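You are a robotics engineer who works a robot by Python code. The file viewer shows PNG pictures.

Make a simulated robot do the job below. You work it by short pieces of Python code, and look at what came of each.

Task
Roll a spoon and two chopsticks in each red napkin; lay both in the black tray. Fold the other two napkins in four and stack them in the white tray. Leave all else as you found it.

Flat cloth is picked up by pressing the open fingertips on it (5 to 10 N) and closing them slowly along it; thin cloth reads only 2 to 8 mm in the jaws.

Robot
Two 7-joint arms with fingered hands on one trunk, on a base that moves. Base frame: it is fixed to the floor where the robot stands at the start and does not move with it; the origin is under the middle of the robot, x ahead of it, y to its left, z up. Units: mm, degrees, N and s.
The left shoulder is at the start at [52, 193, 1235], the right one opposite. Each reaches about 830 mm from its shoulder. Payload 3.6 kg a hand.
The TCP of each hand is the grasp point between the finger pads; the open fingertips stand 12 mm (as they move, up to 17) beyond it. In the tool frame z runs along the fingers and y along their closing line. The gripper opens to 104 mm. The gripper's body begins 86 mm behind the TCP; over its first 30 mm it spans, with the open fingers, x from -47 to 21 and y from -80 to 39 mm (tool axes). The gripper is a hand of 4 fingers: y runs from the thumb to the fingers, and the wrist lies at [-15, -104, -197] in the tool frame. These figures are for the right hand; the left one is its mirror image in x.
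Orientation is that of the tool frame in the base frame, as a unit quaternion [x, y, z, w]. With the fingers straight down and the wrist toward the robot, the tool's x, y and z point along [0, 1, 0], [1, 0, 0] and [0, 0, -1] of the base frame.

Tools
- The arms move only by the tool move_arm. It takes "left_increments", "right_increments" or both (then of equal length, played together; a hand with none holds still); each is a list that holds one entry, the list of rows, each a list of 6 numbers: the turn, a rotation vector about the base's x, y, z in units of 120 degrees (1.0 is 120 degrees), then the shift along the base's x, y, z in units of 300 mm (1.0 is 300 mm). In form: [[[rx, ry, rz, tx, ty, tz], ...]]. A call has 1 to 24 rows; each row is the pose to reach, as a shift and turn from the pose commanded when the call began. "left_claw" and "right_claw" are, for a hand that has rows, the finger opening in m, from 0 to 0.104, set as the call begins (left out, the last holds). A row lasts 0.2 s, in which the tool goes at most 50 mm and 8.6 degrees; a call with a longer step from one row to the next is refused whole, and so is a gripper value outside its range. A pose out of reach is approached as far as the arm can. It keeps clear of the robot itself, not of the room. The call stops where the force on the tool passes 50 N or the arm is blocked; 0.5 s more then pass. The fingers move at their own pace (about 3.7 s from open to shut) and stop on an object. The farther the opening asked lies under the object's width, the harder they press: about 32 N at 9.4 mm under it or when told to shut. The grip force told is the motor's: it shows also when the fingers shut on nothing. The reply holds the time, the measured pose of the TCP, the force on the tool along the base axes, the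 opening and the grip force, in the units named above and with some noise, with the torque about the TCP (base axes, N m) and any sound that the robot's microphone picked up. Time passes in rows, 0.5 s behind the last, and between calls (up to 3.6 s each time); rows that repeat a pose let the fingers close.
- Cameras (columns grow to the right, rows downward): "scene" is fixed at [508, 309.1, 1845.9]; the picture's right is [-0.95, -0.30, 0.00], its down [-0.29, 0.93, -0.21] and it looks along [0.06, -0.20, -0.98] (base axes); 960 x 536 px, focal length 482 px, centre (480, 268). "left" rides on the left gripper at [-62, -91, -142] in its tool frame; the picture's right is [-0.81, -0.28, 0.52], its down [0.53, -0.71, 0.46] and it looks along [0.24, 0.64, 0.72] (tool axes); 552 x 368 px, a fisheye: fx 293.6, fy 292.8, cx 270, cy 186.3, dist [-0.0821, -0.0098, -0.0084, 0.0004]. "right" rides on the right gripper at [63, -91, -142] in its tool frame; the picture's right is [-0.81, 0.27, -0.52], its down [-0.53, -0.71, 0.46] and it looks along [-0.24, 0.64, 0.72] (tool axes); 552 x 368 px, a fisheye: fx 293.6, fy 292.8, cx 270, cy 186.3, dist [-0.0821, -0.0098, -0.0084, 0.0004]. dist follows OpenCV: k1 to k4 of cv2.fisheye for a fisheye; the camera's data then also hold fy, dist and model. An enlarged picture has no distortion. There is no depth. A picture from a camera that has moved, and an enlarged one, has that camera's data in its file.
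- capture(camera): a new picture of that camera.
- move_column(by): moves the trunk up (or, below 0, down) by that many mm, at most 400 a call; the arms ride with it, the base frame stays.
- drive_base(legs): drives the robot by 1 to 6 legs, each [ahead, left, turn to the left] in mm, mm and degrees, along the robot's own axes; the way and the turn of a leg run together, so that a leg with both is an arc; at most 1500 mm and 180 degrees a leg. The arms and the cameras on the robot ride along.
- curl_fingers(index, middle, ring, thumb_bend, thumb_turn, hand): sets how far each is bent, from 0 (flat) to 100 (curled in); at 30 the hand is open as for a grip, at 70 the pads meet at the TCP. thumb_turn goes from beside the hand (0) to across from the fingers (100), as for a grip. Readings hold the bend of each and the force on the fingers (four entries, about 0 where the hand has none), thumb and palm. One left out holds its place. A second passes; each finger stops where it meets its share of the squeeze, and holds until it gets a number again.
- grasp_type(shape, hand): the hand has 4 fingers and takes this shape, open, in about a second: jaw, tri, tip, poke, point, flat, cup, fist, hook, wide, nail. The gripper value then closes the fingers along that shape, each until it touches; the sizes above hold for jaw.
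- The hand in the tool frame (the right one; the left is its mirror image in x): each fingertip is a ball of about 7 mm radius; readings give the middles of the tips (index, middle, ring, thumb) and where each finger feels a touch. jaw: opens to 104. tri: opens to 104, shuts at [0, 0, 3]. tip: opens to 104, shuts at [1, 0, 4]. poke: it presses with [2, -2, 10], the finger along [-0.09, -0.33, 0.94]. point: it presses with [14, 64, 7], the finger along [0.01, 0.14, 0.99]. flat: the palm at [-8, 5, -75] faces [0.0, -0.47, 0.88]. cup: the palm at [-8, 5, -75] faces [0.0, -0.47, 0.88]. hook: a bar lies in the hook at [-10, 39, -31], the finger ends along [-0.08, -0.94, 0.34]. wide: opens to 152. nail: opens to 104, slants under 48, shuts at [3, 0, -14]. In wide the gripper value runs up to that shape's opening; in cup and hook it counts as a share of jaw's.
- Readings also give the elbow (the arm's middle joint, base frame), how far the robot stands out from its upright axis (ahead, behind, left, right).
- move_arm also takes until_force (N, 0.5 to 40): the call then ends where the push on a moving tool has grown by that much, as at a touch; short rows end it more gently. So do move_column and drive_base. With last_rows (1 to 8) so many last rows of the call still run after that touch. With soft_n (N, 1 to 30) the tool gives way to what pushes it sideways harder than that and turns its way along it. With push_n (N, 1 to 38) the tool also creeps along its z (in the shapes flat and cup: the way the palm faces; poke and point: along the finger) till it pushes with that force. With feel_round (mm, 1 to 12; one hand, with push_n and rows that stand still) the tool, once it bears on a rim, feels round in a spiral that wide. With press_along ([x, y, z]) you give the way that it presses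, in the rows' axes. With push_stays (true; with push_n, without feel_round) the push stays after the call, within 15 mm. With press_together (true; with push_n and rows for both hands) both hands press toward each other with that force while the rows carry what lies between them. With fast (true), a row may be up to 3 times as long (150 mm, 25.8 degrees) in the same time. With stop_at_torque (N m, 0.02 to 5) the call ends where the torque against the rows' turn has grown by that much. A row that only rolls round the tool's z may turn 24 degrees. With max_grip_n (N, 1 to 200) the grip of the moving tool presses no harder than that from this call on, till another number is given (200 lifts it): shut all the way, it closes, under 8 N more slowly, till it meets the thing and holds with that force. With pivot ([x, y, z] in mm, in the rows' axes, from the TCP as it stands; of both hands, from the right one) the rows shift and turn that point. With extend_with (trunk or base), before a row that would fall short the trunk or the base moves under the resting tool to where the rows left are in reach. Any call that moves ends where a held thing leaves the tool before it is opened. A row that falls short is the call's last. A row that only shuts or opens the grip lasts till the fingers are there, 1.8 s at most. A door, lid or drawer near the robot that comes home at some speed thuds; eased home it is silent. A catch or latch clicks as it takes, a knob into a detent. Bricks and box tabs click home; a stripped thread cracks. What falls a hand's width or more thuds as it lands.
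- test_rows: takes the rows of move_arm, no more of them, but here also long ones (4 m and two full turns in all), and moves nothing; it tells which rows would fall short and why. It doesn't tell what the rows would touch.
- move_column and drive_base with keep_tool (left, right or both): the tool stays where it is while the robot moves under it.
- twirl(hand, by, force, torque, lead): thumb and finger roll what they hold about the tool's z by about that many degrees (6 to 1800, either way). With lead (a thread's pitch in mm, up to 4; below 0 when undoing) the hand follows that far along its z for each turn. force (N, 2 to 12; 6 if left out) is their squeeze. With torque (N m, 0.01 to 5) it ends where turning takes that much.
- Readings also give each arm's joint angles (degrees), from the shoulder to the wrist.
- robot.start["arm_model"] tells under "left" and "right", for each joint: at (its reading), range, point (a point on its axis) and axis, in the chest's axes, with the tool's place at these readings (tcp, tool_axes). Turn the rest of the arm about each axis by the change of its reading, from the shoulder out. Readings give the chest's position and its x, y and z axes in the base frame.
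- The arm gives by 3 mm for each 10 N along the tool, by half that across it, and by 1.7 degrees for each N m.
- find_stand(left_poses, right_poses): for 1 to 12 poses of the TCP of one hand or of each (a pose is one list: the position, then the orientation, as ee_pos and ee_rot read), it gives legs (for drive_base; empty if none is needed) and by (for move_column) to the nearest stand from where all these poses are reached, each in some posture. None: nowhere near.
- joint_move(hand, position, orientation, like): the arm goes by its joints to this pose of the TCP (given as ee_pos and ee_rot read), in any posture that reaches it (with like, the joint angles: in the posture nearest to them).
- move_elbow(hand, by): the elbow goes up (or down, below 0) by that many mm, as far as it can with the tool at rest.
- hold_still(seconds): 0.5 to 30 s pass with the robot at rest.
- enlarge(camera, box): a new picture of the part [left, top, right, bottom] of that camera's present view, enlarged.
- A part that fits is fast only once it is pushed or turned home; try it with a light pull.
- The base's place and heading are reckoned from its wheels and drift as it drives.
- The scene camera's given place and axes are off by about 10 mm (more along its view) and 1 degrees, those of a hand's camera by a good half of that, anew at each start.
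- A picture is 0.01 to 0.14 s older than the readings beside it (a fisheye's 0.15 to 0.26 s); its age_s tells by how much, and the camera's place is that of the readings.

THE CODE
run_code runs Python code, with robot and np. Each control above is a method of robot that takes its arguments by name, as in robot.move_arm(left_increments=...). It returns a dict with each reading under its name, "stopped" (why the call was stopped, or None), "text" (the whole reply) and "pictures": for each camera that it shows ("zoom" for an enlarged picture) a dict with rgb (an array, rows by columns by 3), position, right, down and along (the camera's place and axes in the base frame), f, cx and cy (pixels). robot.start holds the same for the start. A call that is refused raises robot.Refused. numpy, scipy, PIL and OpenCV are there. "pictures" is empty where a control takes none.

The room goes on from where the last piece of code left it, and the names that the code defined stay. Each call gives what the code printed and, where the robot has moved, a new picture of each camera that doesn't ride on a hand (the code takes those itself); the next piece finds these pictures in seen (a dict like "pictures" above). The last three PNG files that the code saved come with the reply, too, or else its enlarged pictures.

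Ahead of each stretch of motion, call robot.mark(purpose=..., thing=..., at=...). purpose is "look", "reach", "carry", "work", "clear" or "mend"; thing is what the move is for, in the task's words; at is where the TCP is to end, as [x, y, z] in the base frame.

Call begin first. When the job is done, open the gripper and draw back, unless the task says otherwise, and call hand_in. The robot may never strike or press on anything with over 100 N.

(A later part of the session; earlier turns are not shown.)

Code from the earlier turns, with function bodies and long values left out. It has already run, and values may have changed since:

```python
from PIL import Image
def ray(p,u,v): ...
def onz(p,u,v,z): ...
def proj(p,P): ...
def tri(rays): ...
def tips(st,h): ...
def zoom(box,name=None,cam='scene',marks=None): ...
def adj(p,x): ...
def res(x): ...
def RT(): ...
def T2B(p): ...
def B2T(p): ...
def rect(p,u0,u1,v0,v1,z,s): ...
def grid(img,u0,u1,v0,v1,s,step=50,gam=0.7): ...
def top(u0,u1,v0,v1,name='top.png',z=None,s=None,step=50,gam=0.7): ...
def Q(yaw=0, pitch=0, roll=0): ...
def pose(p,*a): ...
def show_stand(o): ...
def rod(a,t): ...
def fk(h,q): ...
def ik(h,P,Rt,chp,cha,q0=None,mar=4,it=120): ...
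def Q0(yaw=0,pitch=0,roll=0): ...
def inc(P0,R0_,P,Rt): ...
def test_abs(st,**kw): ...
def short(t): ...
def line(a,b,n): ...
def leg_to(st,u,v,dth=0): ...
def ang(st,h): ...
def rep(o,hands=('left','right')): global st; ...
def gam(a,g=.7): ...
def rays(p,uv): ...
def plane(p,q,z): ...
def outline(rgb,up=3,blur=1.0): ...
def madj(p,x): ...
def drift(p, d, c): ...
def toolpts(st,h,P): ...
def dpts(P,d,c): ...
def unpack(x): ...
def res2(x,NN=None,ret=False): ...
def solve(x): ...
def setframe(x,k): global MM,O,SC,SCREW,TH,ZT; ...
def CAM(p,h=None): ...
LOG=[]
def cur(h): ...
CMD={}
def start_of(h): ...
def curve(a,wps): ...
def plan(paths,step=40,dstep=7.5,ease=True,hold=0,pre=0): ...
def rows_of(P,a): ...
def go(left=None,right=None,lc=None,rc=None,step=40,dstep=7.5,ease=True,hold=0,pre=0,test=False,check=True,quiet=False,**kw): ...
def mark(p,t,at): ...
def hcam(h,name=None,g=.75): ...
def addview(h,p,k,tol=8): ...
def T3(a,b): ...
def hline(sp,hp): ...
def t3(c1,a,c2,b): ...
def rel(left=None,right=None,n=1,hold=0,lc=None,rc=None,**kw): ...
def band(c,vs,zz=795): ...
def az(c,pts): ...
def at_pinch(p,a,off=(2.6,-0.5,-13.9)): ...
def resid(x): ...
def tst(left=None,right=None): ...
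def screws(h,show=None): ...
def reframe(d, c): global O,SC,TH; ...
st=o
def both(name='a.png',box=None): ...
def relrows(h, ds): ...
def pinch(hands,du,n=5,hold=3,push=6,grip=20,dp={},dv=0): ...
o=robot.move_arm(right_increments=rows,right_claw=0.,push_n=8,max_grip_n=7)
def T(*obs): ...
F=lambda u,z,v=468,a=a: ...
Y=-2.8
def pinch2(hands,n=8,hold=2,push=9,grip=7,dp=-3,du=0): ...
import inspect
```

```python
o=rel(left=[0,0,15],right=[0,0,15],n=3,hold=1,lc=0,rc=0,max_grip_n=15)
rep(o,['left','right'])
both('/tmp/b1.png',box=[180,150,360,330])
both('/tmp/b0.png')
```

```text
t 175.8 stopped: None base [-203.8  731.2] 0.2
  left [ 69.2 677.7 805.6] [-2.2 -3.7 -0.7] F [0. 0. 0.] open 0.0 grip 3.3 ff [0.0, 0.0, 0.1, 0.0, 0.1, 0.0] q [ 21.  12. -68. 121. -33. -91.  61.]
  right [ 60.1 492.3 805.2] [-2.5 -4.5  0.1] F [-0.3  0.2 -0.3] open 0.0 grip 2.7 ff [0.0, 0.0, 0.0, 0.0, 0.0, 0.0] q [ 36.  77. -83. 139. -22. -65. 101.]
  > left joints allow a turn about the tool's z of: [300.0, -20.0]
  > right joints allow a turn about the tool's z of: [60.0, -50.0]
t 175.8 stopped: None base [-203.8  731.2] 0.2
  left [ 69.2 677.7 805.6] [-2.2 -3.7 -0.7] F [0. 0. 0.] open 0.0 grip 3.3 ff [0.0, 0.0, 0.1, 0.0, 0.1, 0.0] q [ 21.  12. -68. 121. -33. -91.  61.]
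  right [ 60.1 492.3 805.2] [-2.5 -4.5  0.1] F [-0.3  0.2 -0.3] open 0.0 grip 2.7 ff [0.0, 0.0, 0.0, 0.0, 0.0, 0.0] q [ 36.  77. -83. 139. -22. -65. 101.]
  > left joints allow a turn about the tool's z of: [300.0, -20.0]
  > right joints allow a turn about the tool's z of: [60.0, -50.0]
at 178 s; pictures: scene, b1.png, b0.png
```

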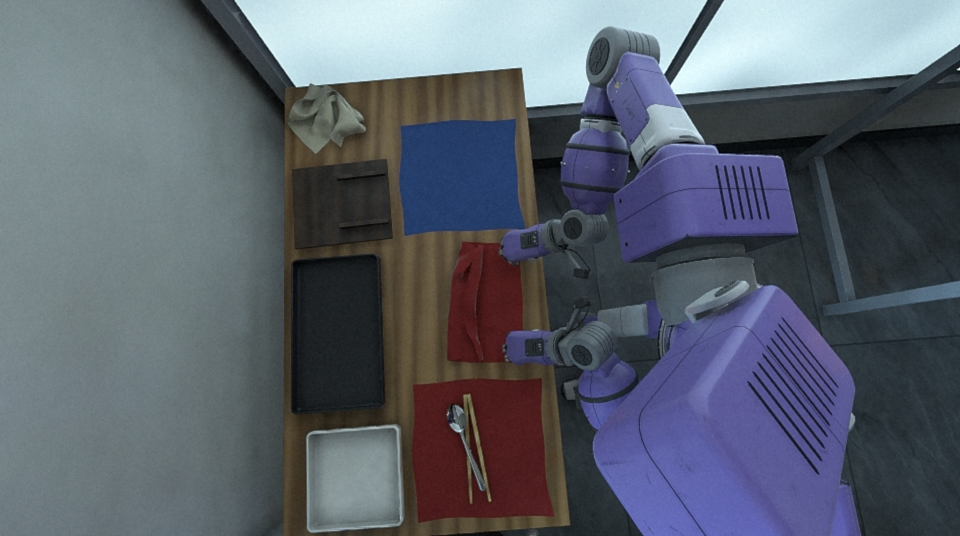

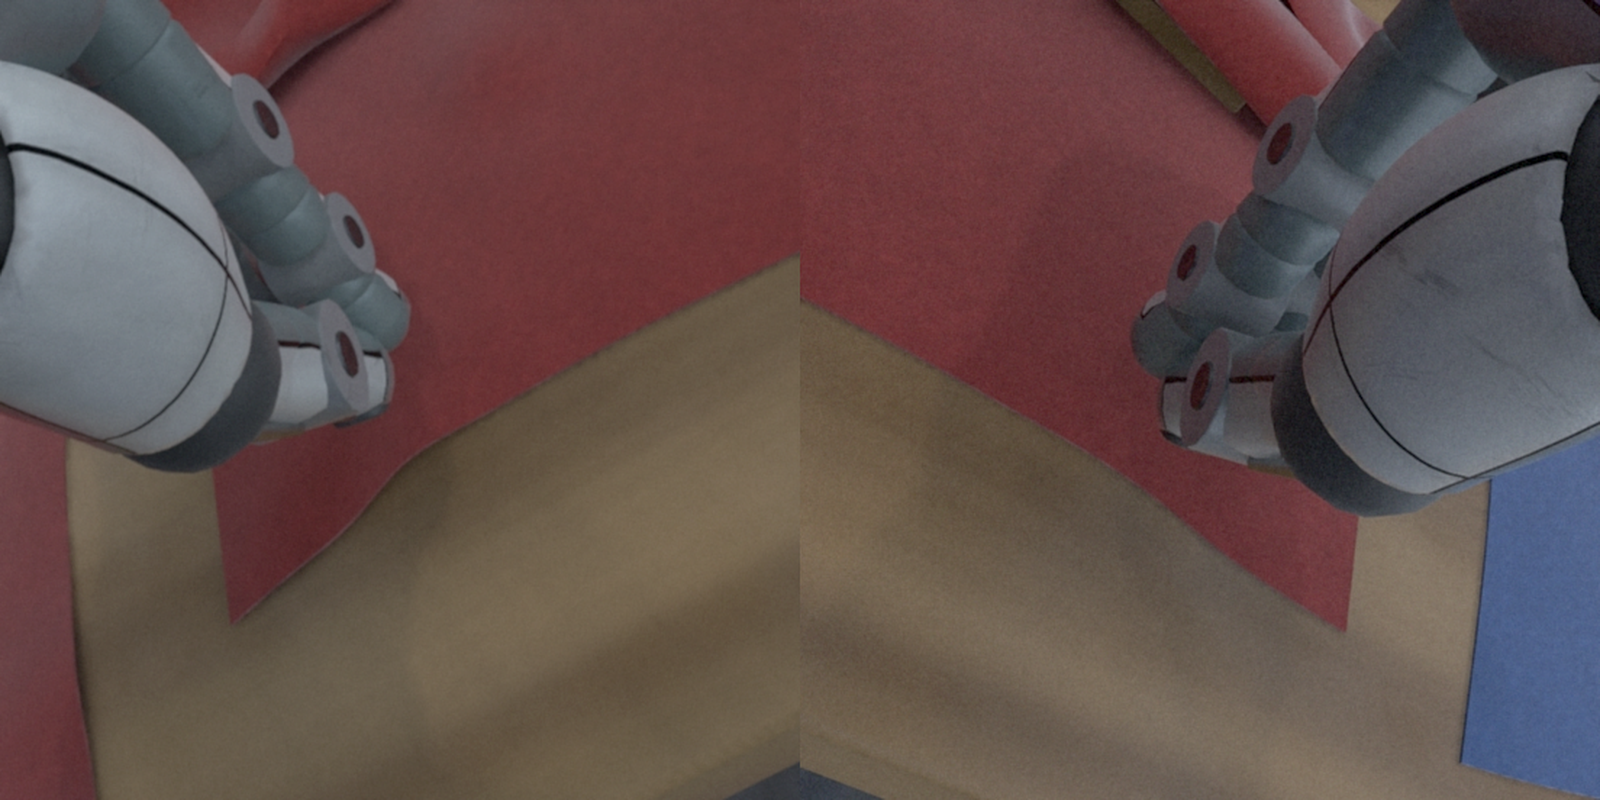

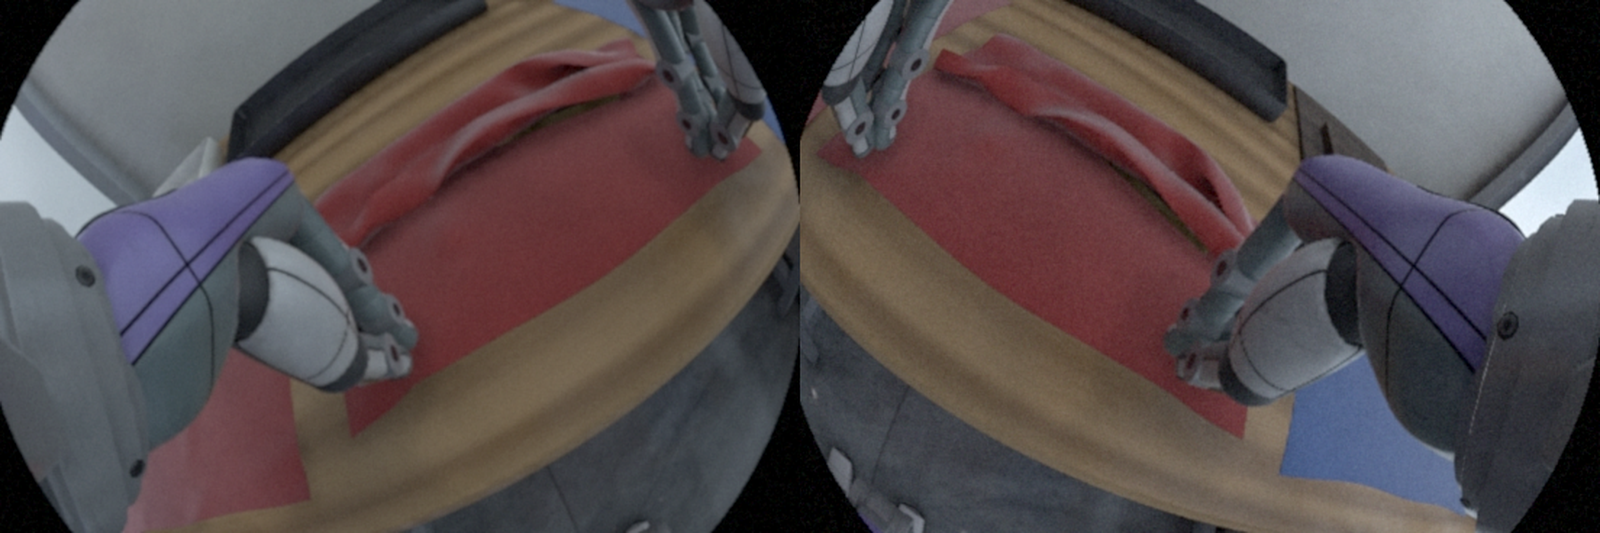

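```python
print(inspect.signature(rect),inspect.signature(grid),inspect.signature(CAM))
import dis
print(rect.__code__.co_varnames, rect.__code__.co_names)
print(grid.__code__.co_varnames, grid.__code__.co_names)
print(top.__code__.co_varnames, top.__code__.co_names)
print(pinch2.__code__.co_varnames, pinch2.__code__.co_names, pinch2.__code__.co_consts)
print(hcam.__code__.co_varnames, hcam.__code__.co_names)
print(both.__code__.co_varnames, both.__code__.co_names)
dis.dis(pinch2)
```

```text
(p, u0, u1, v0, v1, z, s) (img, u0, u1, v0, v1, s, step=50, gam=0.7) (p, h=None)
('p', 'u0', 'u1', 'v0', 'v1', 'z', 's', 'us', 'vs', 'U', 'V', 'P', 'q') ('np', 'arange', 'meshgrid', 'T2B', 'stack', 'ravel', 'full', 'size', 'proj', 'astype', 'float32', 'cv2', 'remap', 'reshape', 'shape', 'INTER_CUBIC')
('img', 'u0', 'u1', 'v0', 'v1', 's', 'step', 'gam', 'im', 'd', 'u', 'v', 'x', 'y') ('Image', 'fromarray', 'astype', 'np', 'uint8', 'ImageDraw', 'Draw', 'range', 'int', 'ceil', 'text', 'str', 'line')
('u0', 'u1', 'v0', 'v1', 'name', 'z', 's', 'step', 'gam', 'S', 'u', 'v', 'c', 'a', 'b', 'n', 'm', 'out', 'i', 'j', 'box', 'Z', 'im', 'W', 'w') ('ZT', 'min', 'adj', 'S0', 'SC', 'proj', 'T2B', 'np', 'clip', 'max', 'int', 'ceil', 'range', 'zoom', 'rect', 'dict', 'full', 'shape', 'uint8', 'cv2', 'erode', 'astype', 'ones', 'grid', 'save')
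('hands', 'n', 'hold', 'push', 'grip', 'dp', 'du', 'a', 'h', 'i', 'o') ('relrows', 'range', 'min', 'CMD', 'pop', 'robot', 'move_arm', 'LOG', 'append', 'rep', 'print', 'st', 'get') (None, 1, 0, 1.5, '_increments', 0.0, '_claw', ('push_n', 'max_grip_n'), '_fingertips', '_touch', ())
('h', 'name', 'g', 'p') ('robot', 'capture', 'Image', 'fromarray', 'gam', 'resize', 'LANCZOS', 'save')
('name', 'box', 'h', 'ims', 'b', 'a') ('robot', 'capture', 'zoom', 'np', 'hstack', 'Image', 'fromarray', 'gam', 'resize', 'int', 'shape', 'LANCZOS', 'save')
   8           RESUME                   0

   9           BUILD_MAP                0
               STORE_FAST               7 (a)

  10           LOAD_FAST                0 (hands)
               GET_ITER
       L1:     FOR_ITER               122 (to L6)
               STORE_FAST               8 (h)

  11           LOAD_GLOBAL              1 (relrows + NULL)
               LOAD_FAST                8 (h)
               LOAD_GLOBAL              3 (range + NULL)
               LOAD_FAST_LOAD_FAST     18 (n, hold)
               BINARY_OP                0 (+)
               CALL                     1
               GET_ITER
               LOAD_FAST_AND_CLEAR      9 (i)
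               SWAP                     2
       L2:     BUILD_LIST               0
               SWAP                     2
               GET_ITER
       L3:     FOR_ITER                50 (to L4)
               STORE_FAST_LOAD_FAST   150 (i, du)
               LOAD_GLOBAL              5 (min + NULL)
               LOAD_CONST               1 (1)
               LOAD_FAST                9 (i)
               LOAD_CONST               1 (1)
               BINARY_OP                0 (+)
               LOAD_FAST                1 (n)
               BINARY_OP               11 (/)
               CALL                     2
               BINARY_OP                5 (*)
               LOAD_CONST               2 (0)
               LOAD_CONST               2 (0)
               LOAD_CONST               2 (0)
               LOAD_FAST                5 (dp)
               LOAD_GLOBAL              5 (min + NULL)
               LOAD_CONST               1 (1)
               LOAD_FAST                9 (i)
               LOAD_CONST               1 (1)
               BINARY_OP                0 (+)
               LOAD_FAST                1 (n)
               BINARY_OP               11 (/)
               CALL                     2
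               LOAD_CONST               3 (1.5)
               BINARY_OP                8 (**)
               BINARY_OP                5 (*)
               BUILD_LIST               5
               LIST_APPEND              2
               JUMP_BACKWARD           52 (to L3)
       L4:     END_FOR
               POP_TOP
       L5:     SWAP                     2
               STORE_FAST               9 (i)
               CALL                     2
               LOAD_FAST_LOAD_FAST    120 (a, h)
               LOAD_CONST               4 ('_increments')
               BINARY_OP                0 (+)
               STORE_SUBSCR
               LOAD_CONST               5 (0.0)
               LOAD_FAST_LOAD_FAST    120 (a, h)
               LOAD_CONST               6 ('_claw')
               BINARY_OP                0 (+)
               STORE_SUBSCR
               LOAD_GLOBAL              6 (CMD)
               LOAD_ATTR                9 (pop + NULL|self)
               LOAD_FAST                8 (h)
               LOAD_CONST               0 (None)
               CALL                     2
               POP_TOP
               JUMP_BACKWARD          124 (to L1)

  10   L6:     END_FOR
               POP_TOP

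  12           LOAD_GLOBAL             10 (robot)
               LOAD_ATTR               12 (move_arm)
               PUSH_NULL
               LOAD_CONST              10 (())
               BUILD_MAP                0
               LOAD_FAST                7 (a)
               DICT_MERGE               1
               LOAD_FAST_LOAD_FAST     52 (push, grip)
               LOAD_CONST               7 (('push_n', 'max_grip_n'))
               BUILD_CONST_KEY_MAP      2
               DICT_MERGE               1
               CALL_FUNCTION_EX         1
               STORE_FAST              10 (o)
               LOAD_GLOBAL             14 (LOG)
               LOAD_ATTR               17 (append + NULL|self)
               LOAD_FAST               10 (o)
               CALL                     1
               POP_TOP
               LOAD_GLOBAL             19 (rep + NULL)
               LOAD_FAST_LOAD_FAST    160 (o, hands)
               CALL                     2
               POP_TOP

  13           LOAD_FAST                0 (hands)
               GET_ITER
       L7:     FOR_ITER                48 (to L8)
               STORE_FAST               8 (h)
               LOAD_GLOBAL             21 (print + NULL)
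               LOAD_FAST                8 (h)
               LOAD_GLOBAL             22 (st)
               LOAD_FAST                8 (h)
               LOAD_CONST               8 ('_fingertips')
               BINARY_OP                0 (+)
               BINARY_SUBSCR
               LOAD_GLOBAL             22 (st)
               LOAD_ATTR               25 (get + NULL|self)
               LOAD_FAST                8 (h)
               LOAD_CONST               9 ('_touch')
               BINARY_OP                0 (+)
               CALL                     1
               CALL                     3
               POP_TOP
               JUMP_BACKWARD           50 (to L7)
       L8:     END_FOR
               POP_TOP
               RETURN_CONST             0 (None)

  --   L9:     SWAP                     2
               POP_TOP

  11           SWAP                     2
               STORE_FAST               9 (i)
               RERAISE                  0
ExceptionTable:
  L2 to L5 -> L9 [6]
at 178 s; pictures: none, as the robot has not moved
```

```python
def htop(h,u0,u1,v0,v1,z=781,s=3,step=20,g=0.7):
    p=robot.capture(camera=h)['pictures'][h]
    im=rect(CAM(p,h),u0,u1,v0,v1,z,s)
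    return grid(im,u0,u1,v0,v1,s,step,g)
a=htop('left',20,200,560,760,s=4); b=htop('right',20,200,420,620,s=4)
W=Image.new('RGB',(a.width+b.width,a.height)); W.paste(a,(0,0)); W.paste(b,(a.width,0)); W.save('/tmp/h.png')
print([ (k,st[k]) for k in st if 'fingertip' in k])
```

```text
[('left_fingertips', [[-6.0, 5.0, 5.4], [11.9, 2.3, 3.4], [27.2, 2.4, -0.4], [0.2, -3.9, 2.7]]), ('right_fingertips', [[5.6, 4.1, 3.9], [-11.3, 2.9, 4.0], [-27.8, 4.5, -0.2], [-0.7, -4.7, 2.7]])]
at 178 s; pictures: h.png
```

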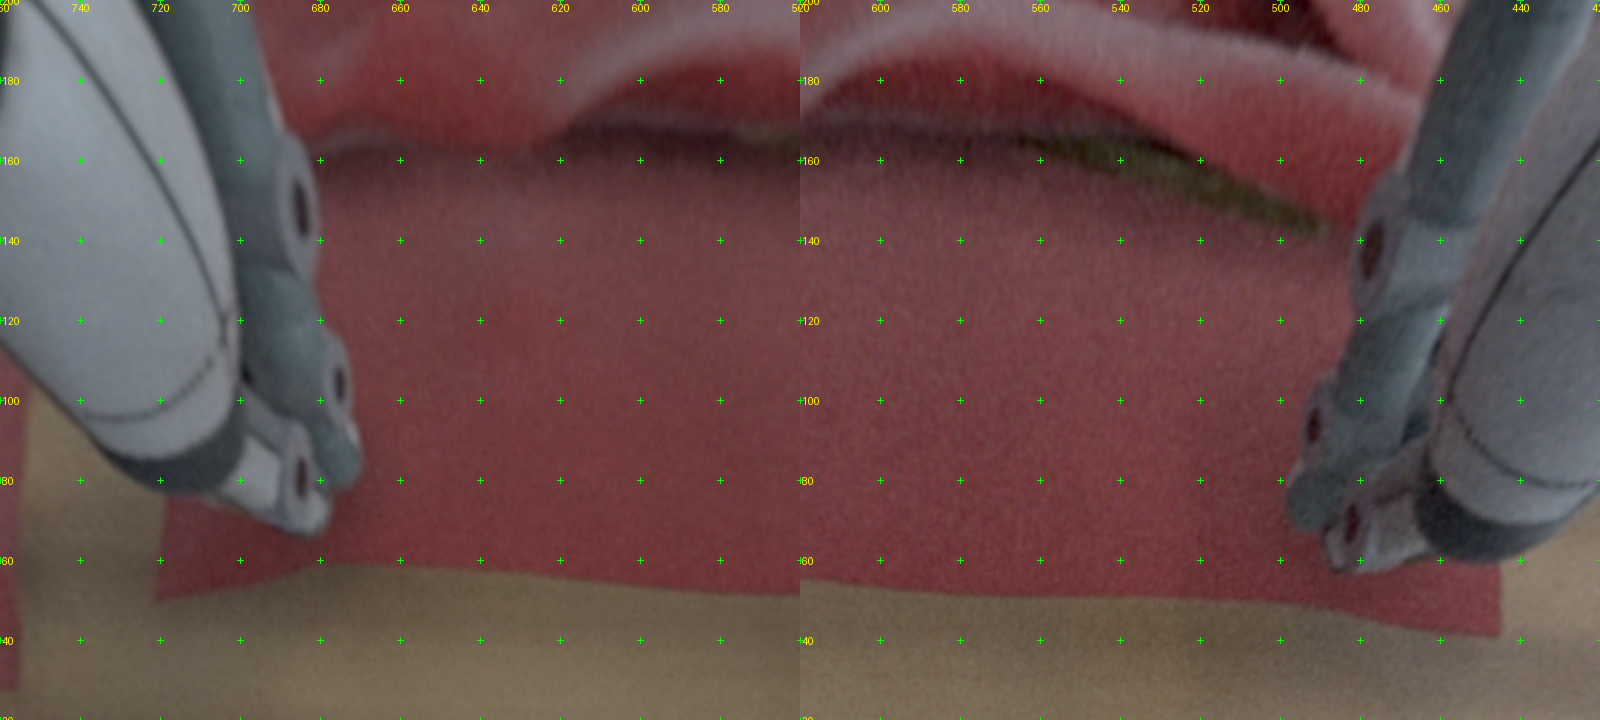

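```python
print(len(LOG)); print([k for k in LOG[-1].keys()])
for i,o in enumerate(LOG[-32:]):
    s=''
    for h in ['left','right']:
        if h+'_fingertips' in o:
            ft=np.array(o[h+'_fingertips'])
            s+=' | %s y%s z%s'%(h[0],ft[:,1].round(0),ft[:,2].round(1))
            for k in o:
                if k.startswith(h) and ('finger_f' in k or k.endswith('force') or 'opening' in k): s+=' %s=%s'%(k[len(h)+1:len(h)+9],o[k])
    print(len(LOG)-32+i,o.get('time_s',o.get('time')),s)
```

```text
77
['stopped', 'text', 't', 'left_ee_pos', 'left_ee_rot', 'left_force', 'left_moment', 'left_opening', 'left_grip_force', 'left_shape', 'left_bend', 'left_finger forces', 'left_fingertips', 'left_joint angles', 'left_elbow', 'right_ee_pos', 'right_ee_rot', 'right_force', 'right_moment', 'right_opening', 'right_grip_force', 'right_shape', 'right_bend', 'right_finger forces', 'right_fingertips', 'right_joint angles', 'right_elbow', "left joints allow a turn about the tool's z of", "right joints allow a turn about the tool's z of", 'trunk travel left (down, up)', 'robot x, y, heading', 'stands out', 'chest position', 'chest axes', 'pictures']
45 None  | l y[ 24.  25.  25. -26.] z[3.6 4.1 0.3 3.1] force=[0.2, -0.1, -0.1] opening=34.9 grip_for=0.1 | r y[ 4. -2. -4. -9.] z[-13.8 -58.5 -66.1 -16.5] force=[-0.3, -0.1, -0.8] opening=0.0 grip_for=9.1
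46 None  | l y[ 24.  25.  25. -26.] z[3.6 4.1 0.3 3.1] force=[-0.1, -0.1, -0.2] opening=34.9 grip_for=0.0 | r y[ 4. -2. -4. -9.] z[-13.8 -58.5 -66.1 -16.5] force=[-0.9, -0.2, 0.9] opening=0.0 grip_for=8.7
47 None  | l y[ 24.  25.  25. -26.] z[3.6 4.1 0.3 3.1] force=[0.1, 0.0, -0.2] mean for=[0.03, -0.06, -0.15] opening=34.9 grip_for=0.1 | r y[ 19.  -4.  -8. -19.] z[-13.5 -46.3 -55.7 -15.3] force=[-0.7, -0.1, -0.4] mean for=[-0.74, -0.37, 0.15] opening=22.0 grip_for=0.2
48 None  | l y[ 24.  25.  25. -26.] z[3.6 4.1 0.3 3.1] force=[0.2, 0.0, -0.1] opening=34.9 grip_for=0.0 | r y[ 16.  -4.  -8. -17.] z[-14.5 -47.  -55.7 -14.4] force=[-0.4, -0.1, -0.2] opening=19.4 grip_for=0.0
49 None  | l y[ 24.  25.  25. -26.] z[3.6 4.1 0.3 3.1] force=[0.2, -0.1, 0.0] mean for=[0.2, -0.07, -0.11] opening=34.9 grip_for=0.0 | r y[  6.  -4.  -7. -11.] z[-14.4 -49.9 -58.5 -16.2] force=[-0.2, 0.3, 0.0] mean for=[-0.26, 0.03, 0.11] opening=3.2 grip_for=4.7
50 None  | l y[ 24.  25.  25. -26.] z[3.6 4.1 0.3 3.1] force=[0.2, -0.1, 0.0] opening=34.9 grip_for=0.0 | r y[  6.  -3.  -6. -11.] z[-13.2 -56.2 -63.  -16.2] force=[-0.4, -0.9, -0.1] opening=0.7 grip_for=4.8
51 None  | l y[ 24.  25.  25. -26.] z[3.6 4.1 0.3 3.1] force=[0.3, -0.1, 0.0] opening=34.9 grip_for=0.0 | r y[  5.  -2.  -5. -11.] z[-14.3 -58.4 -66.5 -14.7] force=[-0.2, -0.1, -0.3] opening=0.7 grip_for=7.1
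52 None  | l y[ 24.  25.  25. -26.] z[3.6 4.1 0.3 3.1] force=[0.1, 0.0, 0.1] opening=34.9 grip_for=0.0 | r y[  5.  -2.  -5. -10.] z[-14.3 -59.2 -66.5 -15.6] force=[-0.1, -0.2, -0.4] opening=0.7 grip_for=6.7
53 None  | l y[ 24.  25.  25. -26.] z[3.6 4.1 0.3 3.1] force=[0.2, -0.1, 0.1] opening=34.9 grip_for=0.0 | r y[ 6. -2. -5. -9.] z[-13.7 -59.2 -66.5 -15.9] force=[0.2, -0.4, 0.6] opening=0.7 grip_for=6.8
54 None  | l y[ 24.  25.  25. -26.] z[3.6 4.1 0.3 3.1] force=[0.1, -0.1, 0.1] mean for=[0.06, -0.1, 0.09] opening=34.9 grip_for=0.2 | r y[ 16.  -4.  -5. -18.] z[-14.9 -54.7 -61.4 -15.5] force=[0.0, -0.1, 0.4] mean for=[-0.29, -0.06, 0.61] opening=18.7 grip_for=0.0
55 None  | l y[ 24.  25.  25. -26.] z[3.6 4.1 0.3 3.1] force=[0.1, -0.2, 0.1] opening=34.9 grip_for=0.1 | r y[ 17.  -4.  -7. -18.] z[-14.9 -47.2 -54.9 -15.4] force=[-0.6, 0.0, 0.2] opening=18.7 grip_for=0.0
56 None  | l y[ 18.  17.  19. -19.] z[4.8 3.5 0.  3.5] force=[0.0, -0.1, 0.1] opening=23.4 grip_for=0.1 | r y[ 20.  18.  19. -19.] z[4.4 4.6 1.  2.8] force=[0.0, 0.1, 0.5] opening=24.5 grip_for=0.1
57 None  | l y[ 18.  19.  19. -19.] z[4.8 3.5 0.  3.5] force=[-0.5, -0.4, 7.7] mean for=[-0.33, -0.13, 4.94] opening=22.3 grip_for=0.0 | r y[ 18.  18.  14. -18.] z[4.4 4.6 1.2 2.3] force=[0.0, -0.6, 6.4] mean for=[-0.34, -0.7, 4.64] opening=23.8 grip_for=6.3
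58 None  | l y[ 1.  4. -1. -6.] z[ 3.1  4.9 -0.1  3.2] force=[0.6, -0.3, 4.7] mean for=[1.07, -0.25, 6.03] opening=0.0 grip_for=20.1 | r y[ 4. -2.  0. -1.] z[4.  4.6 0.9 3.3] force=[0.9, -0.3, 4.9] mean for=[0.21, 0.79, 6.55] opening=0.0 grip_for=19.9
59 None  | l y[ 0.  4. -1. -6.] z[ 4.1  4.9 -0.1  3.2] force=[0.2, -0.1, -0.2] opening=0.0 grip_for=20.0 | r y[ 4.  1.  2. -3.] z[ 5.1  3.8 -0.2  2.8] force=[0.0, -0.2, 0.1] opening=0.0 grip_for=9.0
60 None  | l y[ 0.  4. -1. -6.] z[ 4.1  4.9 -0.1  3.2] force=[0.3, -0.2, 0.0] opening=0.0 grip_for=20.5 | r y[ 20.  18.  20. -20.] z[3.2 3.7 0.1 3.2] force=[0.0, -0.6, -0.1] opening=24.1 grip_for=0.0
61 None  | l y[ 0.  4. -1. -6.] z[ 4.1  4.9 -0.1  3.2] force=[0.3, -0.2, 0.0] mean for=[0.2, -0.19, 0.03] opening=0.0 grip_for=20.1 | r y[ 19.  18.  20. -19.] z[4.7 3.7 0.1 3.2] force=[-0.1, -1.4, 7.1] mean for=[-0.01, -1.18, 7.48] opening=24.8 grip_for=0.0
62 None  | l y[ 0.  4. -1. -6.] z[ 4.1  4.9 -0.1  3.2] force=[0.2, -0.2, 0.0] mean for=[0.26, -0.38, 0.01] opening=0.0 grip_for=19.6 | r y[ 2.  1. -0.  0.] z[ 4.1  4.7 -0.3  2.8] force=[0.4, -0.1, 3.8] mean for=[0.36, 0.32, 5.11] opening=0.0 grip_for=19.7
63 None  | l y[ 0.  4. -1. -6.] z[ 4.1  4.9 -0.1  3.2] force=[0.1, -0.2, 0.0] opening=0.0 grip_for=19.9 | r y[ 1.  2. -0.  1.] z[ 3.6  3.3 -0.3  2.9] force=[0.0, -0.6, 0.2] opening=0.0 grip_for=11.6
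64 None  | l y[ 0.  4. -1. -6.] z[ 4.1  4.9 -0.1  3.2] force=[0.2, -0.1, 0.1] opening=0.0 grip_for=20.3 | r y[ 26.  27.  25. -27.] z[4.2 4.2 0.7 2.7] force=[-0.4, -0.5, 0.6] opening=38.5 grip_for=0.0
65 None  | l y[ 0.  4. -1. -6.] z[ 4.1  4.9 -0.1  3.2] force=[0.2, -0.1, 0.0] mean for=[0.15, -0.1, -0.03] opening=0.0 grip_for=19.7 | r y[ 26.  27.  25. -27.] z[4.2 4.2 0.7 2.7] force=[-0.9, -0.9, 8.8] mean for=[-1.01, -0.88, 7.82] opening=36.0 grip_for=0.1
66 None  | l y[ 0.  4. -1. -6.] z[ 4.1  4.9 -0.1  3.2] force=[0.2, -0.1, 0.0] opening=0.0 grip_for=20.0 | r y[ 0.  1. -1. -7.] z[3.8 4.8 0.  4.4] force=[-0.3, 0.1, -0.3] opening=0.0 grip_for=12.0
67 None  | l y[ 0.  4. -1. -6.] z[ 4.1  4.9 -0.1  3.2] force=[0.3, -0.3, -0.3] opening=0.0 grip_for=20.1 | r y[ 1.  1. -1. -7.] z[3.6 4.8 0.  4.4] force=[0.0, -0.1, 0.5] opening=0.0 grip_for=12.4
68 None  | l y[ 0.  4. -1. -6.] z[ 4.1  4.9 -0.1  3.2] force=[0.2, -0.2, -0.3] opening=0.0 grip_for=19.6 | r y[ 24.  25.  24. -25.] z[3.3 4.4 0.5 2.6] force=[-0.4, -0.9, 0.0] opening=35.6 grip_for=0.1
69 None  | l y[ 0.  4. -1. -6.] z[ 4.1  4.9 -0.1  3.2] force=[0.1, -0.2, -0.3] opening=0.0 grip_for=19.9 | r y[ 29.  29.  29. -29.] z[4.6 3.5 0.1 2.7] force=[-0.1, -0.1, 0.1] opening=44.3 grip_for=0.0
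70 None  | l y[ 0.  4. -1. -6.] z[ 4.1  4.9 -0.1  3.2] force=[0.2, -0.3, -0.2] opening=0.0 grip_for=19.8 | r y[ 29.  29.  29. -29.] z[4.6 3.5 0.1 2.7] force=[-0.3, -0.6, 0.0] opening=44.3 grip_for=0.1
71 None  | l y[ 0.  4. -1. -6.] z[ 4.1  4.9 -0.1  3.2] force=[0.1, -0.2, -0.3] opening=0.0 grip_for=20.1 | r y[ 29.  29.  29. -29.] z[4.6 3.5 0.1 2.7] force=[0.1, 0.1, 0.9] opening=44.6 grip_for=0.1
72 None  | l y[ 22.  22.  22. -24.] z[3.9 4.4 0.3 3.3] force=[0.0, -0.2, -0.3] opening=31.0 grip_for=0.1 | r y[ 29.  29.  29. -29.] z[4.6 3.5 0.1 2.7] force=[-0.5, -0.9, 0.0] opening=44.6 grip_for=0.1
73 None  | l y[ 19.  18.  20. -20.] z[ 4.1  4.3 -0.3  3.3] force=[-0.1, 0.2, 0.1] opening=23.4 grip_for=0.1 | r y[ 18.  19.  20. -20.] z[ 3.4  3.8 -0.7  3.1] force=[-0.3, -0.2, 0.3] opening=23.8 grip_for=0.0
74 None  | l y[ 19.  18.  20. -20.] z[ 2.9  4.3 -0.3  2. ] force=[-0.7, 0.8, 10.7] mean for=[-0.73, 0.64, 9.36] opening=27.0 grip_for=0.1 | r y[ 18.  19.  20. -20.] z[ 3.4  3.8 -0.7  3.1] force=[-0.3, -1.4, 8.7] mean for=[-0.64, -1.51, 8.95] opening=24.5 grip_for=0.1
75 None  | l y[ 3. -1. -1. -5.] z[2.9 3.5 0.5 2.2] force=[-2.0, -1.1, 6.5] mean for=[-2.43, -1.11, 7.54] opening=0.0 grip_for=6.9 | r y[ 2.  0.  0. -5.] z[ 3.3  4.3 -0.2  3.6] force=[-1.7, -0.5, 5.7] mean for=[-2.04, -0.76, 5.67] opening=0.0 grip_for=7.1
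76 None  | l y[ 5.  2.  2. -4.] z[ 5.4  3.4 -0.4  2.7] force=[0.0, 0.0, 0.0] opening=0.0 grip_for=3.3 | r y[ 4.  3.  4. -5.] z[ 3.9  4.  -0.2  2.7] force=[-0.4, 0.1, -0.3] opening=0.0 grip_for=2.7
at 178 s; pictures: none, as the robot has not moved
```

```python
mark('mend','red napkin',[88,585,792])
CMD.clear()
L=cur('left');R=cur('right')
o=go(left=[[84,678,808,-2,-3,0],[93,678,803,-2,-3,0],[93.5,678,795,-2,-3,0]],right=[[74,492,808,-2,-3,0],[83,492,803,-2,-3,0],[83.5,492,795,-2,-3,0]],lc=38,rc=38,step=5,hold=1)
o=go(left=[cur('left')],right=[cur('right')],hold=4,push_n=8)
both('/tmp/b1.png',box=[160,130,380,350])
```

```text
Traceback (most recent call last):
  File "code18", line 7, in start_of
    c=cur(h)
  File "code18", line 4, in cur
    def cur(h): return np.r_[B2T(st[h+'_ee_pos']),ang(st,h)]
                             ~~~^^^^^^^^^^^^^^^^^
  File "code6", line 5, in B2T
    def B2T(p): return RT().inv().apply(np.array(p,float)-O)
                       ~~^^
  File "code6", line 3, in RT
    def RT(): return R.from_euler('z',TH,degrees=True)
                     ^^^^^^^^^^^^
AttributeError: 'numpy.ndarray' object has no attribute 'from_euler'
at 178 s; pictures: none, as the robot has not moved
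```

```python
from scipy.spatial.transform import Rotation as R
import types
G=set()
for k,f in list(globals().items()):
    if isinstance(f,types.FunctionType):
        G|={n for n in f.__code__.co_names if n in globals() and not isinstance(globals()[n],(types.FunctionType,types.ModuleType))}
print(sorted(G))
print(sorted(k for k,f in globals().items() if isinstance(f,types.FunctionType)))
print(cur('left'),cur('right'))
```

```text
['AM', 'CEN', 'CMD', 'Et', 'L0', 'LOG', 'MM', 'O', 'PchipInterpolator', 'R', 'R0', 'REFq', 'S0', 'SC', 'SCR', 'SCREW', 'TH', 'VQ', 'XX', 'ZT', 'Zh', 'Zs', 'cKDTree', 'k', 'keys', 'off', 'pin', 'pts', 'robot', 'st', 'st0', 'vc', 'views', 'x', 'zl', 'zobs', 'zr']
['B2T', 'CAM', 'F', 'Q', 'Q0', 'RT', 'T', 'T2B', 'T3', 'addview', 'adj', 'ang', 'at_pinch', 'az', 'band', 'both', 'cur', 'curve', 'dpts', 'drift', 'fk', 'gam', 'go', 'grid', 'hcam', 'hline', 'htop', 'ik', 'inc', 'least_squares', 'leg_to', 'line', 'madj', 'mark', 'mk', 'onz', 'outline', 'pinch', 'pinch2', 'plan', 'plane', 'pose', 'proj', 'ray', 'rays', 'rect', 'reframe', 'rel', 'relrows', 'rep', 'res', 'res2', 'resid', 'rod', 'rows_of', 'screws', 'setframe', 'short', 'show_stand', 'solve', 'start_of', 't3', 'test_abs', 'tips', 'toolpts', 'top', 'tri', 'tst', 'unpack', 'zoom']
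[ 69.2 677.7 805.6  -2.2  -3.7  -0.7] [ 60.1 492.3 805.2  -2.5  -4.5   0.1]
at 178 s; pictures: none, as the robot has not moved
```

```python
mark('mend','red napkin',[88,585,792])
CMD.clear()
o=go(left=[[84,678,808,-2,-3,0],[93,678,803,-2,-3,0],[93.5,678,795,-2,-3,0]],right=[[74,492,808,-2,-3,0],[83,492,803,-2,-3,0],[83.5,492,795,-2,-3,0]],lc=38,rc=38,step=5,hold=1)
o=go(left=[cur('left')],right=[cur('right')],hold=4,push_n=8)
print(st['left_finger forces'],st['right_finger forces'])
both('/tmp/b1.png',box=[160,130,380,350])
```

```text
t 179.9 stopped: None base [-203.8  731.2] 0.2
  left [ 93.5 678.  794.6] [-2.2 -3.3 -0.2] F [-0.2 -0.2 -0.2] open 38.9 grip 0.1 ff [0.1, 0.1, 0.1, 0.0, 0.0, 0.0] q [ 23.  11. -66. 117. -30. -89.  60.]
  right [ 83.5 492.1 795. ] [-2.2 -2.9  0.1] F [-0.5 -0.1  0. ] open 38.9 grip 0.1 ff [0.1, 0.0, 0.1, 0.0, 0.1, 0.0] q [ 39.  75. -81. 135. -15. -62.  97.]
  > left joints allow a turn about the tool's z of: [290.0, -20.0]
  > right joints allow a turn about the tool's z of: [80.0, -40.0]
t 181.5 stopped: None base [-203.8  731.2] 0.2
  left [ 92.9 678.2 793.5] [-2.2 -3.1 -0.3] F [-0.7  0.9  8. ] open 38.5 grip 0.0 ff [0.1, 0.0, 0.0, 0.0, 1.2, 0.1] q [ 23.  11. -65. 117. -29. -88.  60.]
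  right [ 83.4 492.6 793.9] [-2.  -2.6  0.1] F [-0.7 -1.5  7.4] open 37.4 grip 0.1 ff [0.0, 0.0, 0.0, 0.0, 0.1, 0.0] q [ 39.  75. -81. 135. -15. -61.  97.]
  > left joints allow a turn about the tool's z of: [290.0, -20.0]
  > right joints allow a turn about the tool's z of: [70.0, -50.0]
[0.1, 0.0, 0.0, 0.0, 1.2, 0.1] [0.0, 0.0, 0.0, 0.0, 0.1, 0.0]
at 182 s; pictures: scene, b1.png
```

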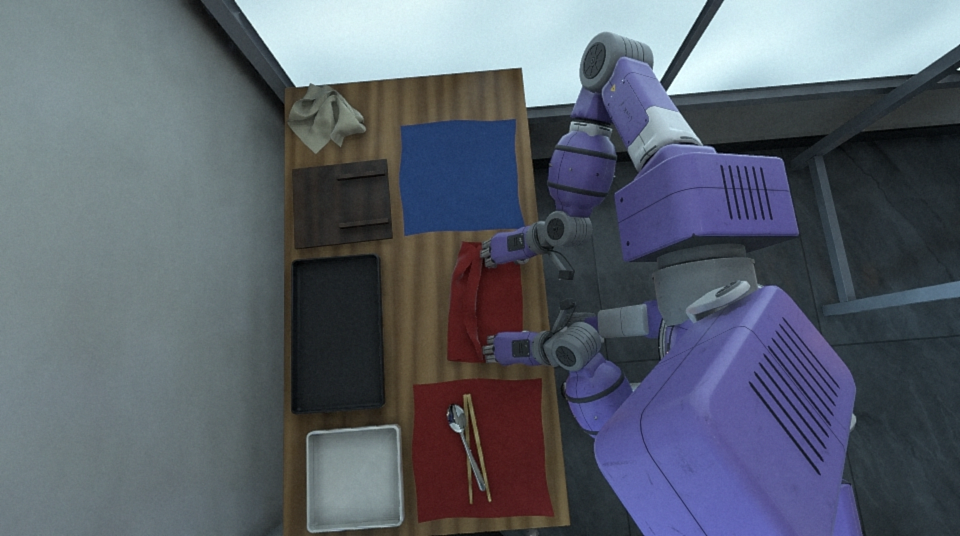

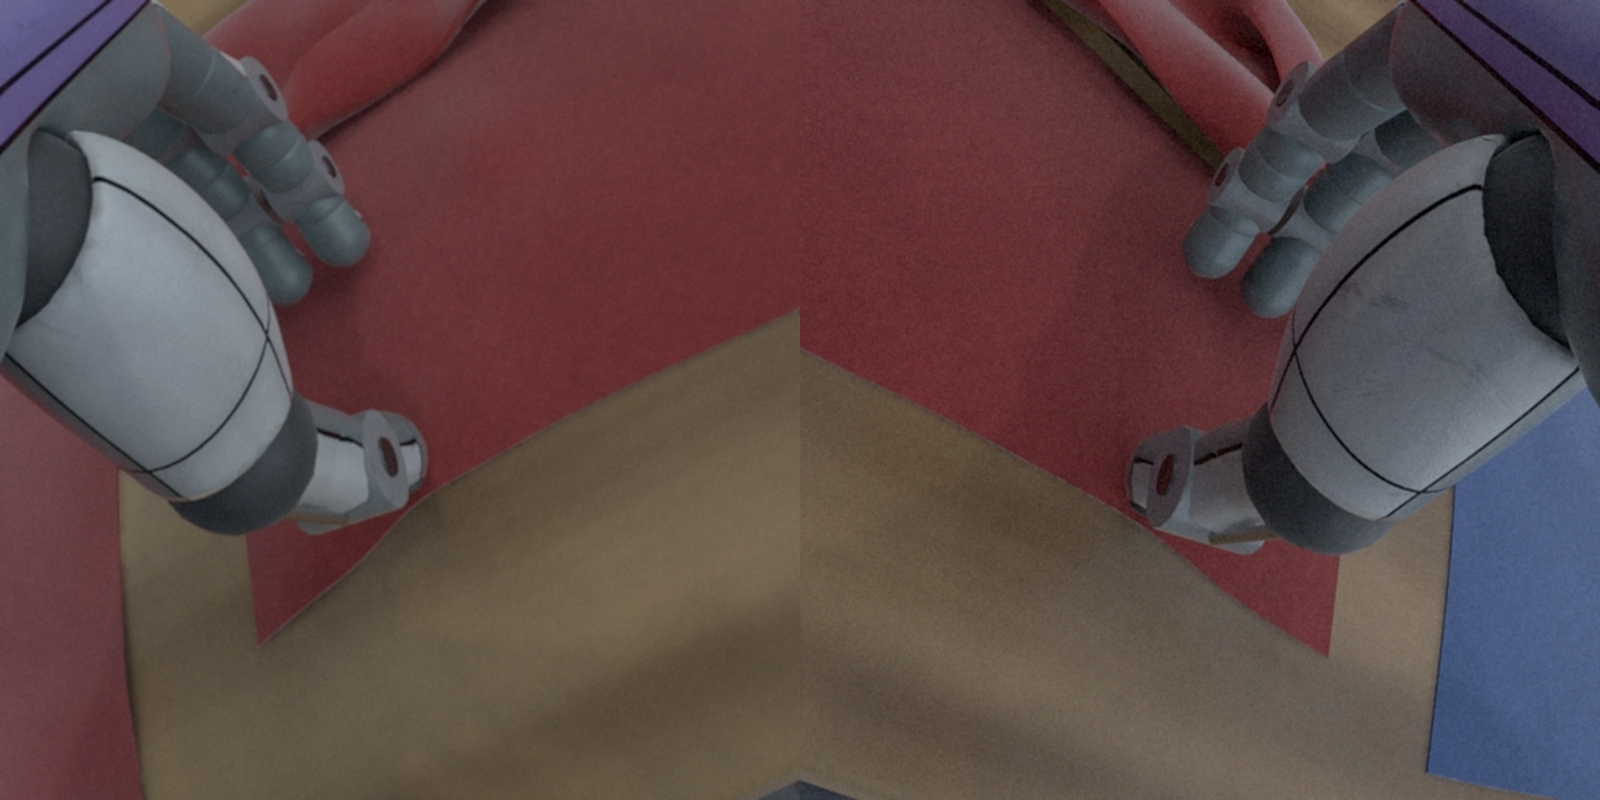

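```python
def cop(o,o0,h):
    F_=np.array(o.get(h+'_mean force',o[h+'_force']))-np.array(o0[h+'_force'])
    F1=np.array(o[h+'_force'])-np.array(o0[h+'_force'])
    M=np.array(o[h+'_moment'])-np.array(o0[h+'_moment'])
    Rt=R.from_quat(o[h+'_ee_rot'])
    Ft=Rt.inv().apply(F1);Mt=Rt.inv().apply(M)*1000
    z=12.
    # M = r x F
    y=(Mt[0]+z*Ft[1])/Ft[2]; x=(z*Ft[0]-Mt[1])/Ft[2]
    return np.round([x,y],1),Ft.round(1),M.round(3)
print([k for k in LOG[-1] if k.startswith('left')])
for i,j,hs in [(57,56,'lr'),(58,56,'lr'),(61,60,'r'),(62,60,'r'),(65,64,'r'),(74,73,'lr'),(75,73,'lr'),(78,77,'lr')]:
    for h in ['left','right']:
        if h[0] in hs:
            o=LOG[i]
            print(i,h,B2T(o[h+'_ee_pos']).round(1),np.round(ang(o,h),1),'open',o[h+'_opening'],cop(o,LOG[j],h),o[h+'_finger forces'],o.get(h+'_touch'))
```

```text
['left_ee_pos', 'left_ee_rot', 'left_force', 'left_mean force', 'left_moment', 'left_opening', 'left_grip_force', 'left_shape', 'left_bend', 'left_finger forces', 'left_fingertips', 'left_touch', 'left_joint angles', 'left_elbow', "left joints allow a turn about the tool's z of"]
57 left [320.  662.2 792.2] [-3.6 -0.  -0.3] open 22.3 (array([  2.9, -20.4]), array([-0.2, -0.6, -7.6]), array([-0. ,  0.2,  0. ])) [0.1, 0.0, 0.0, 0.0, 6.3, 0.1] [None, None, None, [-2.5, -21.8, 12.2]]
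57 right [303.9 480.4 791.9] [-3.4  0.2  0. ] open 23.8 (array([17. , 12.6]), array([-0.7, -0.2, -5.9]), array([ 0.1, -0. , -0. ])) [3.4, 0.1, 0.0, 0.1, 0.0, 0.1] [[9.9, 19.2, 11.9], None, None, None]
58 left [307.5 662.4 792.8] [-3.6 -0.1 -0.2] open 0.0 (array([ 5.2, -0. ]), array([-0.4,  0.5, -4.6]), array([0., 0., 0.])) [0.0, 2.3, 0.1, 0.0, 0.0, 0.0] [None, [7.3, 2.9, 13.1], None, None]
58 right [292.1 479.8 792.5] [-3.3 -2.2  0.1] open 0.0 (array([13.6, -8.4]), array([-0.7,  0.9, -4.4]), array([0., 0., 0.])) [0.0, 0.1, 0.0, 0.1, 0.0, 0.0] None
61 right [284.2 481.7 792.4] [-3.4 -0.6  1.1] open 24.8 (array([ -0.1, -18.9]), array([-0.6, -0.3, -7.2]), array([-0.1,  0.1,  0. ])) [0.1, 0.0, 0.0, 0.1, 0.6, 0.0] [None, None, None, [2.7, -22.7, 12.4]]
62 right [274.2 481.1 792.5] [-3.3 -0.7  1. ] open 0.0 (array([-25.7,  -1.5]), array([ 0.4,  0.6, -3.9]), array([-0.1, -0. , -0. ])) [0.0, 0.0, 0.1, 0.1, 0.0, 0.1] None
65 right [278.1 481.2 793.8] [-3.8 -2.3  0.6] open 36.0 (array([  3.4, -34.3]), array([-0.2, -0.3, -8.2]), array([-0.1,  0.3,  0. ])) [0.1, 0.0, 0.1, 0.1, 1.5, 0.0] [None, None, None, [3.1, -30.5, 12.3]]
74 left [ 69.2 677.3 791.9] [-2.4 -0.9 -0.8] open 27.0 (array([  0. , -22.4]), array([  0.6,  -0.2, -10.6]), array([-0.1,  0.2, -0. ])) [0.0, 0.0, 0.1, 0.0, 9.8, 0.0] [None, None, None, [-3.5, -23.0, 12.7]]
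74 right [ 59.9 492.7 792.5] [-2.7 -1.3  0.1] open 24.5 (array([  8.9, -24.9]), array([-1.1, -0.2, -8.4]), array([-0. ,  0.2,  0. ])) [0.1, 0.0, 0.0, 0.0, 8.3, 0.0] [None, None, None, [3.2, -22.7, 12.2]]
75 left [ 68.1 677.7 792.6] [-2.2 -3.7 -0.7] open 0.0 (array([ 0.9, -9.8]), array([-0.7, -1.8, -6.5]), array([-0. ,  0.1,  0. ])) [0.0, 0.1, 0.0, 0.0, 13.1, 0.0] [None, None, None, [-1.4, -5.3, 8.2]]
75 right [ 59.1 493.1 792.8] [-2.4 -4.4  0.2] open 0.0 (array([ 15.6, -15.6]), array([ 0.2, -1. , -5.5]), array([0.1, 0.1, 0. ])) [0.1, 0.0, 0.1, 0.0, 11.3, 0.0] [None, None, None, [2.0, -5.0, 8.5]]
78 left [ 92.9 678.2 793.5] [-2.2 -3.1 -0.3] open 38.5 (array([  0.5, -28.6]), array([ 1. , -0.2, -8.2]), array([-0.1,  0.2, -0. ])) [0.1, 0.0, 0.0, 0.0, 1.2, 0.1] [None, None, None, [-3.2, -30.7, 12.1]]
78 right [ 83.4 492.6 793.9] [-2.  -2.6  0.1] open 37.4 (array([ -2.9, -37.9]), array([-1.4,  0.2, -7.4]), array([-0.1,  0.2,  0. ])) [0.0, 0.0, 0.0, 0.0, 0.1, 0.0] None
at 182 s; pictures: none, as the robot has not moved
```

```python
mark('work','red napkin',[88,585,792])
def prow(hs,rows,claw,push=9,grip=7):
    a={}
    for h in hs:
        a[h+'_increments']=relrows(h,rows[h] if isinstance(rows,dict) else rows); CMD.pop(h,None)
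        if claw is not None: a[h+'_claw']=claw/1000
    o=robot.move_arm(**a,push_n=push,max_grip_n=grip); LOG.append(o); rep(o,hs)
    for h in hs: print(h,o[h+'_moment'],o[h+'_fingertips'],o.get(h+'_touch'))
    return o
rows=[[0,0,-0.4,0,0.9],[0,0,-0.8,0,1.8],[0,0,-1,0,2.2],[0,0,-1,0,2.2]]
o=prow(['left','right'],rows,None)
o=prow(['left','right'],[[0,0,0,0,0]]*5,20)
both('/tmp/b1.png',box=[160,130,380,350])
```

```text
t 182.6 stopped: None base [-203.8  731.2] 0.2
  left [ 94.  678.1 792.6] [-2.3 -1.3 -0.5] F [0.2 1.3 9. ] open 39.2 grip 0.0 ff [0.1, 0.0, 0.0, 0.0, 1.0, 0.0] q [ 23.  10. -64. 117. -27. -89.  59.]
  right [ 83.6 492.7 792.7] [-2.1 -0.7 -0. ] F [-0.8 -2.1  7.2] open 38.2 grip 0.0 ff [0.0, 0.0, 0.0, 0.0, 0.0, 0.1] q [ 40.  75. -80. 135. -11. -61.  95.]
  > left joints allow a turn about the tool's z of: [290.0, -20.0]
  > right joints allow a turn about the tool's z of: [70.0, -40.0]
left [-0.03, 0.24, -0.03] [[-5.8, 26.4, 3.9], [10.4, 25.9, 3.6], [27.8, 26.9, 0.8], [0.1, -27.3, 3.6]] [None, None, None, [-2.9, -31.9, 11.8]]
right [-0.04, 0.15, 0.09] [[6.4, 26.0, 3.8], [-10.3, 25.9, 4.1], [-28.2, 27.9, 0.0], [-0.3, -27.7, 2.9]] None
t 185.3 stopped: None base [-203.7  731.1] 0.2
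  left [ 95.2 677.7 792.8] [-2.1 -1.3 -0.4] F [ 2.6 -0.2  9.8] open 22.3 grip 0.6 ff [0.1, 0.0, 0.0, 0.2, 2.2, 0.0] q [ 24.  10. -64. 117. -27. -89.  59.]
  right [ 85.1 493.5 792.6] [-2.3 -1.1  0.2] F [ 1.4 -0.3 12. ] open 19.4 grip 0.1 ff [0.0, 0.0, 0.1, 0.0, 0.0, 0.1] q [ 40.  75. -80. 135. -11. -61.  95.]
  > left joints allow a turn about the tool's z of: [290.0, -20.0]
  > right joints allow a turn about the tool's z of: [70.0, -40.0]
left [-0.06, 0.14, 0.0] [[-5.7, 16.2, 2.8], [10.7, 18.5, 3.6], [28.0, 17.8, -0.1], [0.1, -20.1, 3.6]] [None, None, None, [-3.5, -23.4, 12.2]]
right [-0.01, 0.09, 0.01] [[5.8, 18.4, 4.5], [-10.2, 16.7, 4.0], [-27.7, 16.6, 1.1], [-0.1, -15.9, 2.9]] None
at 185 s; pictures: scene, b1.png
```

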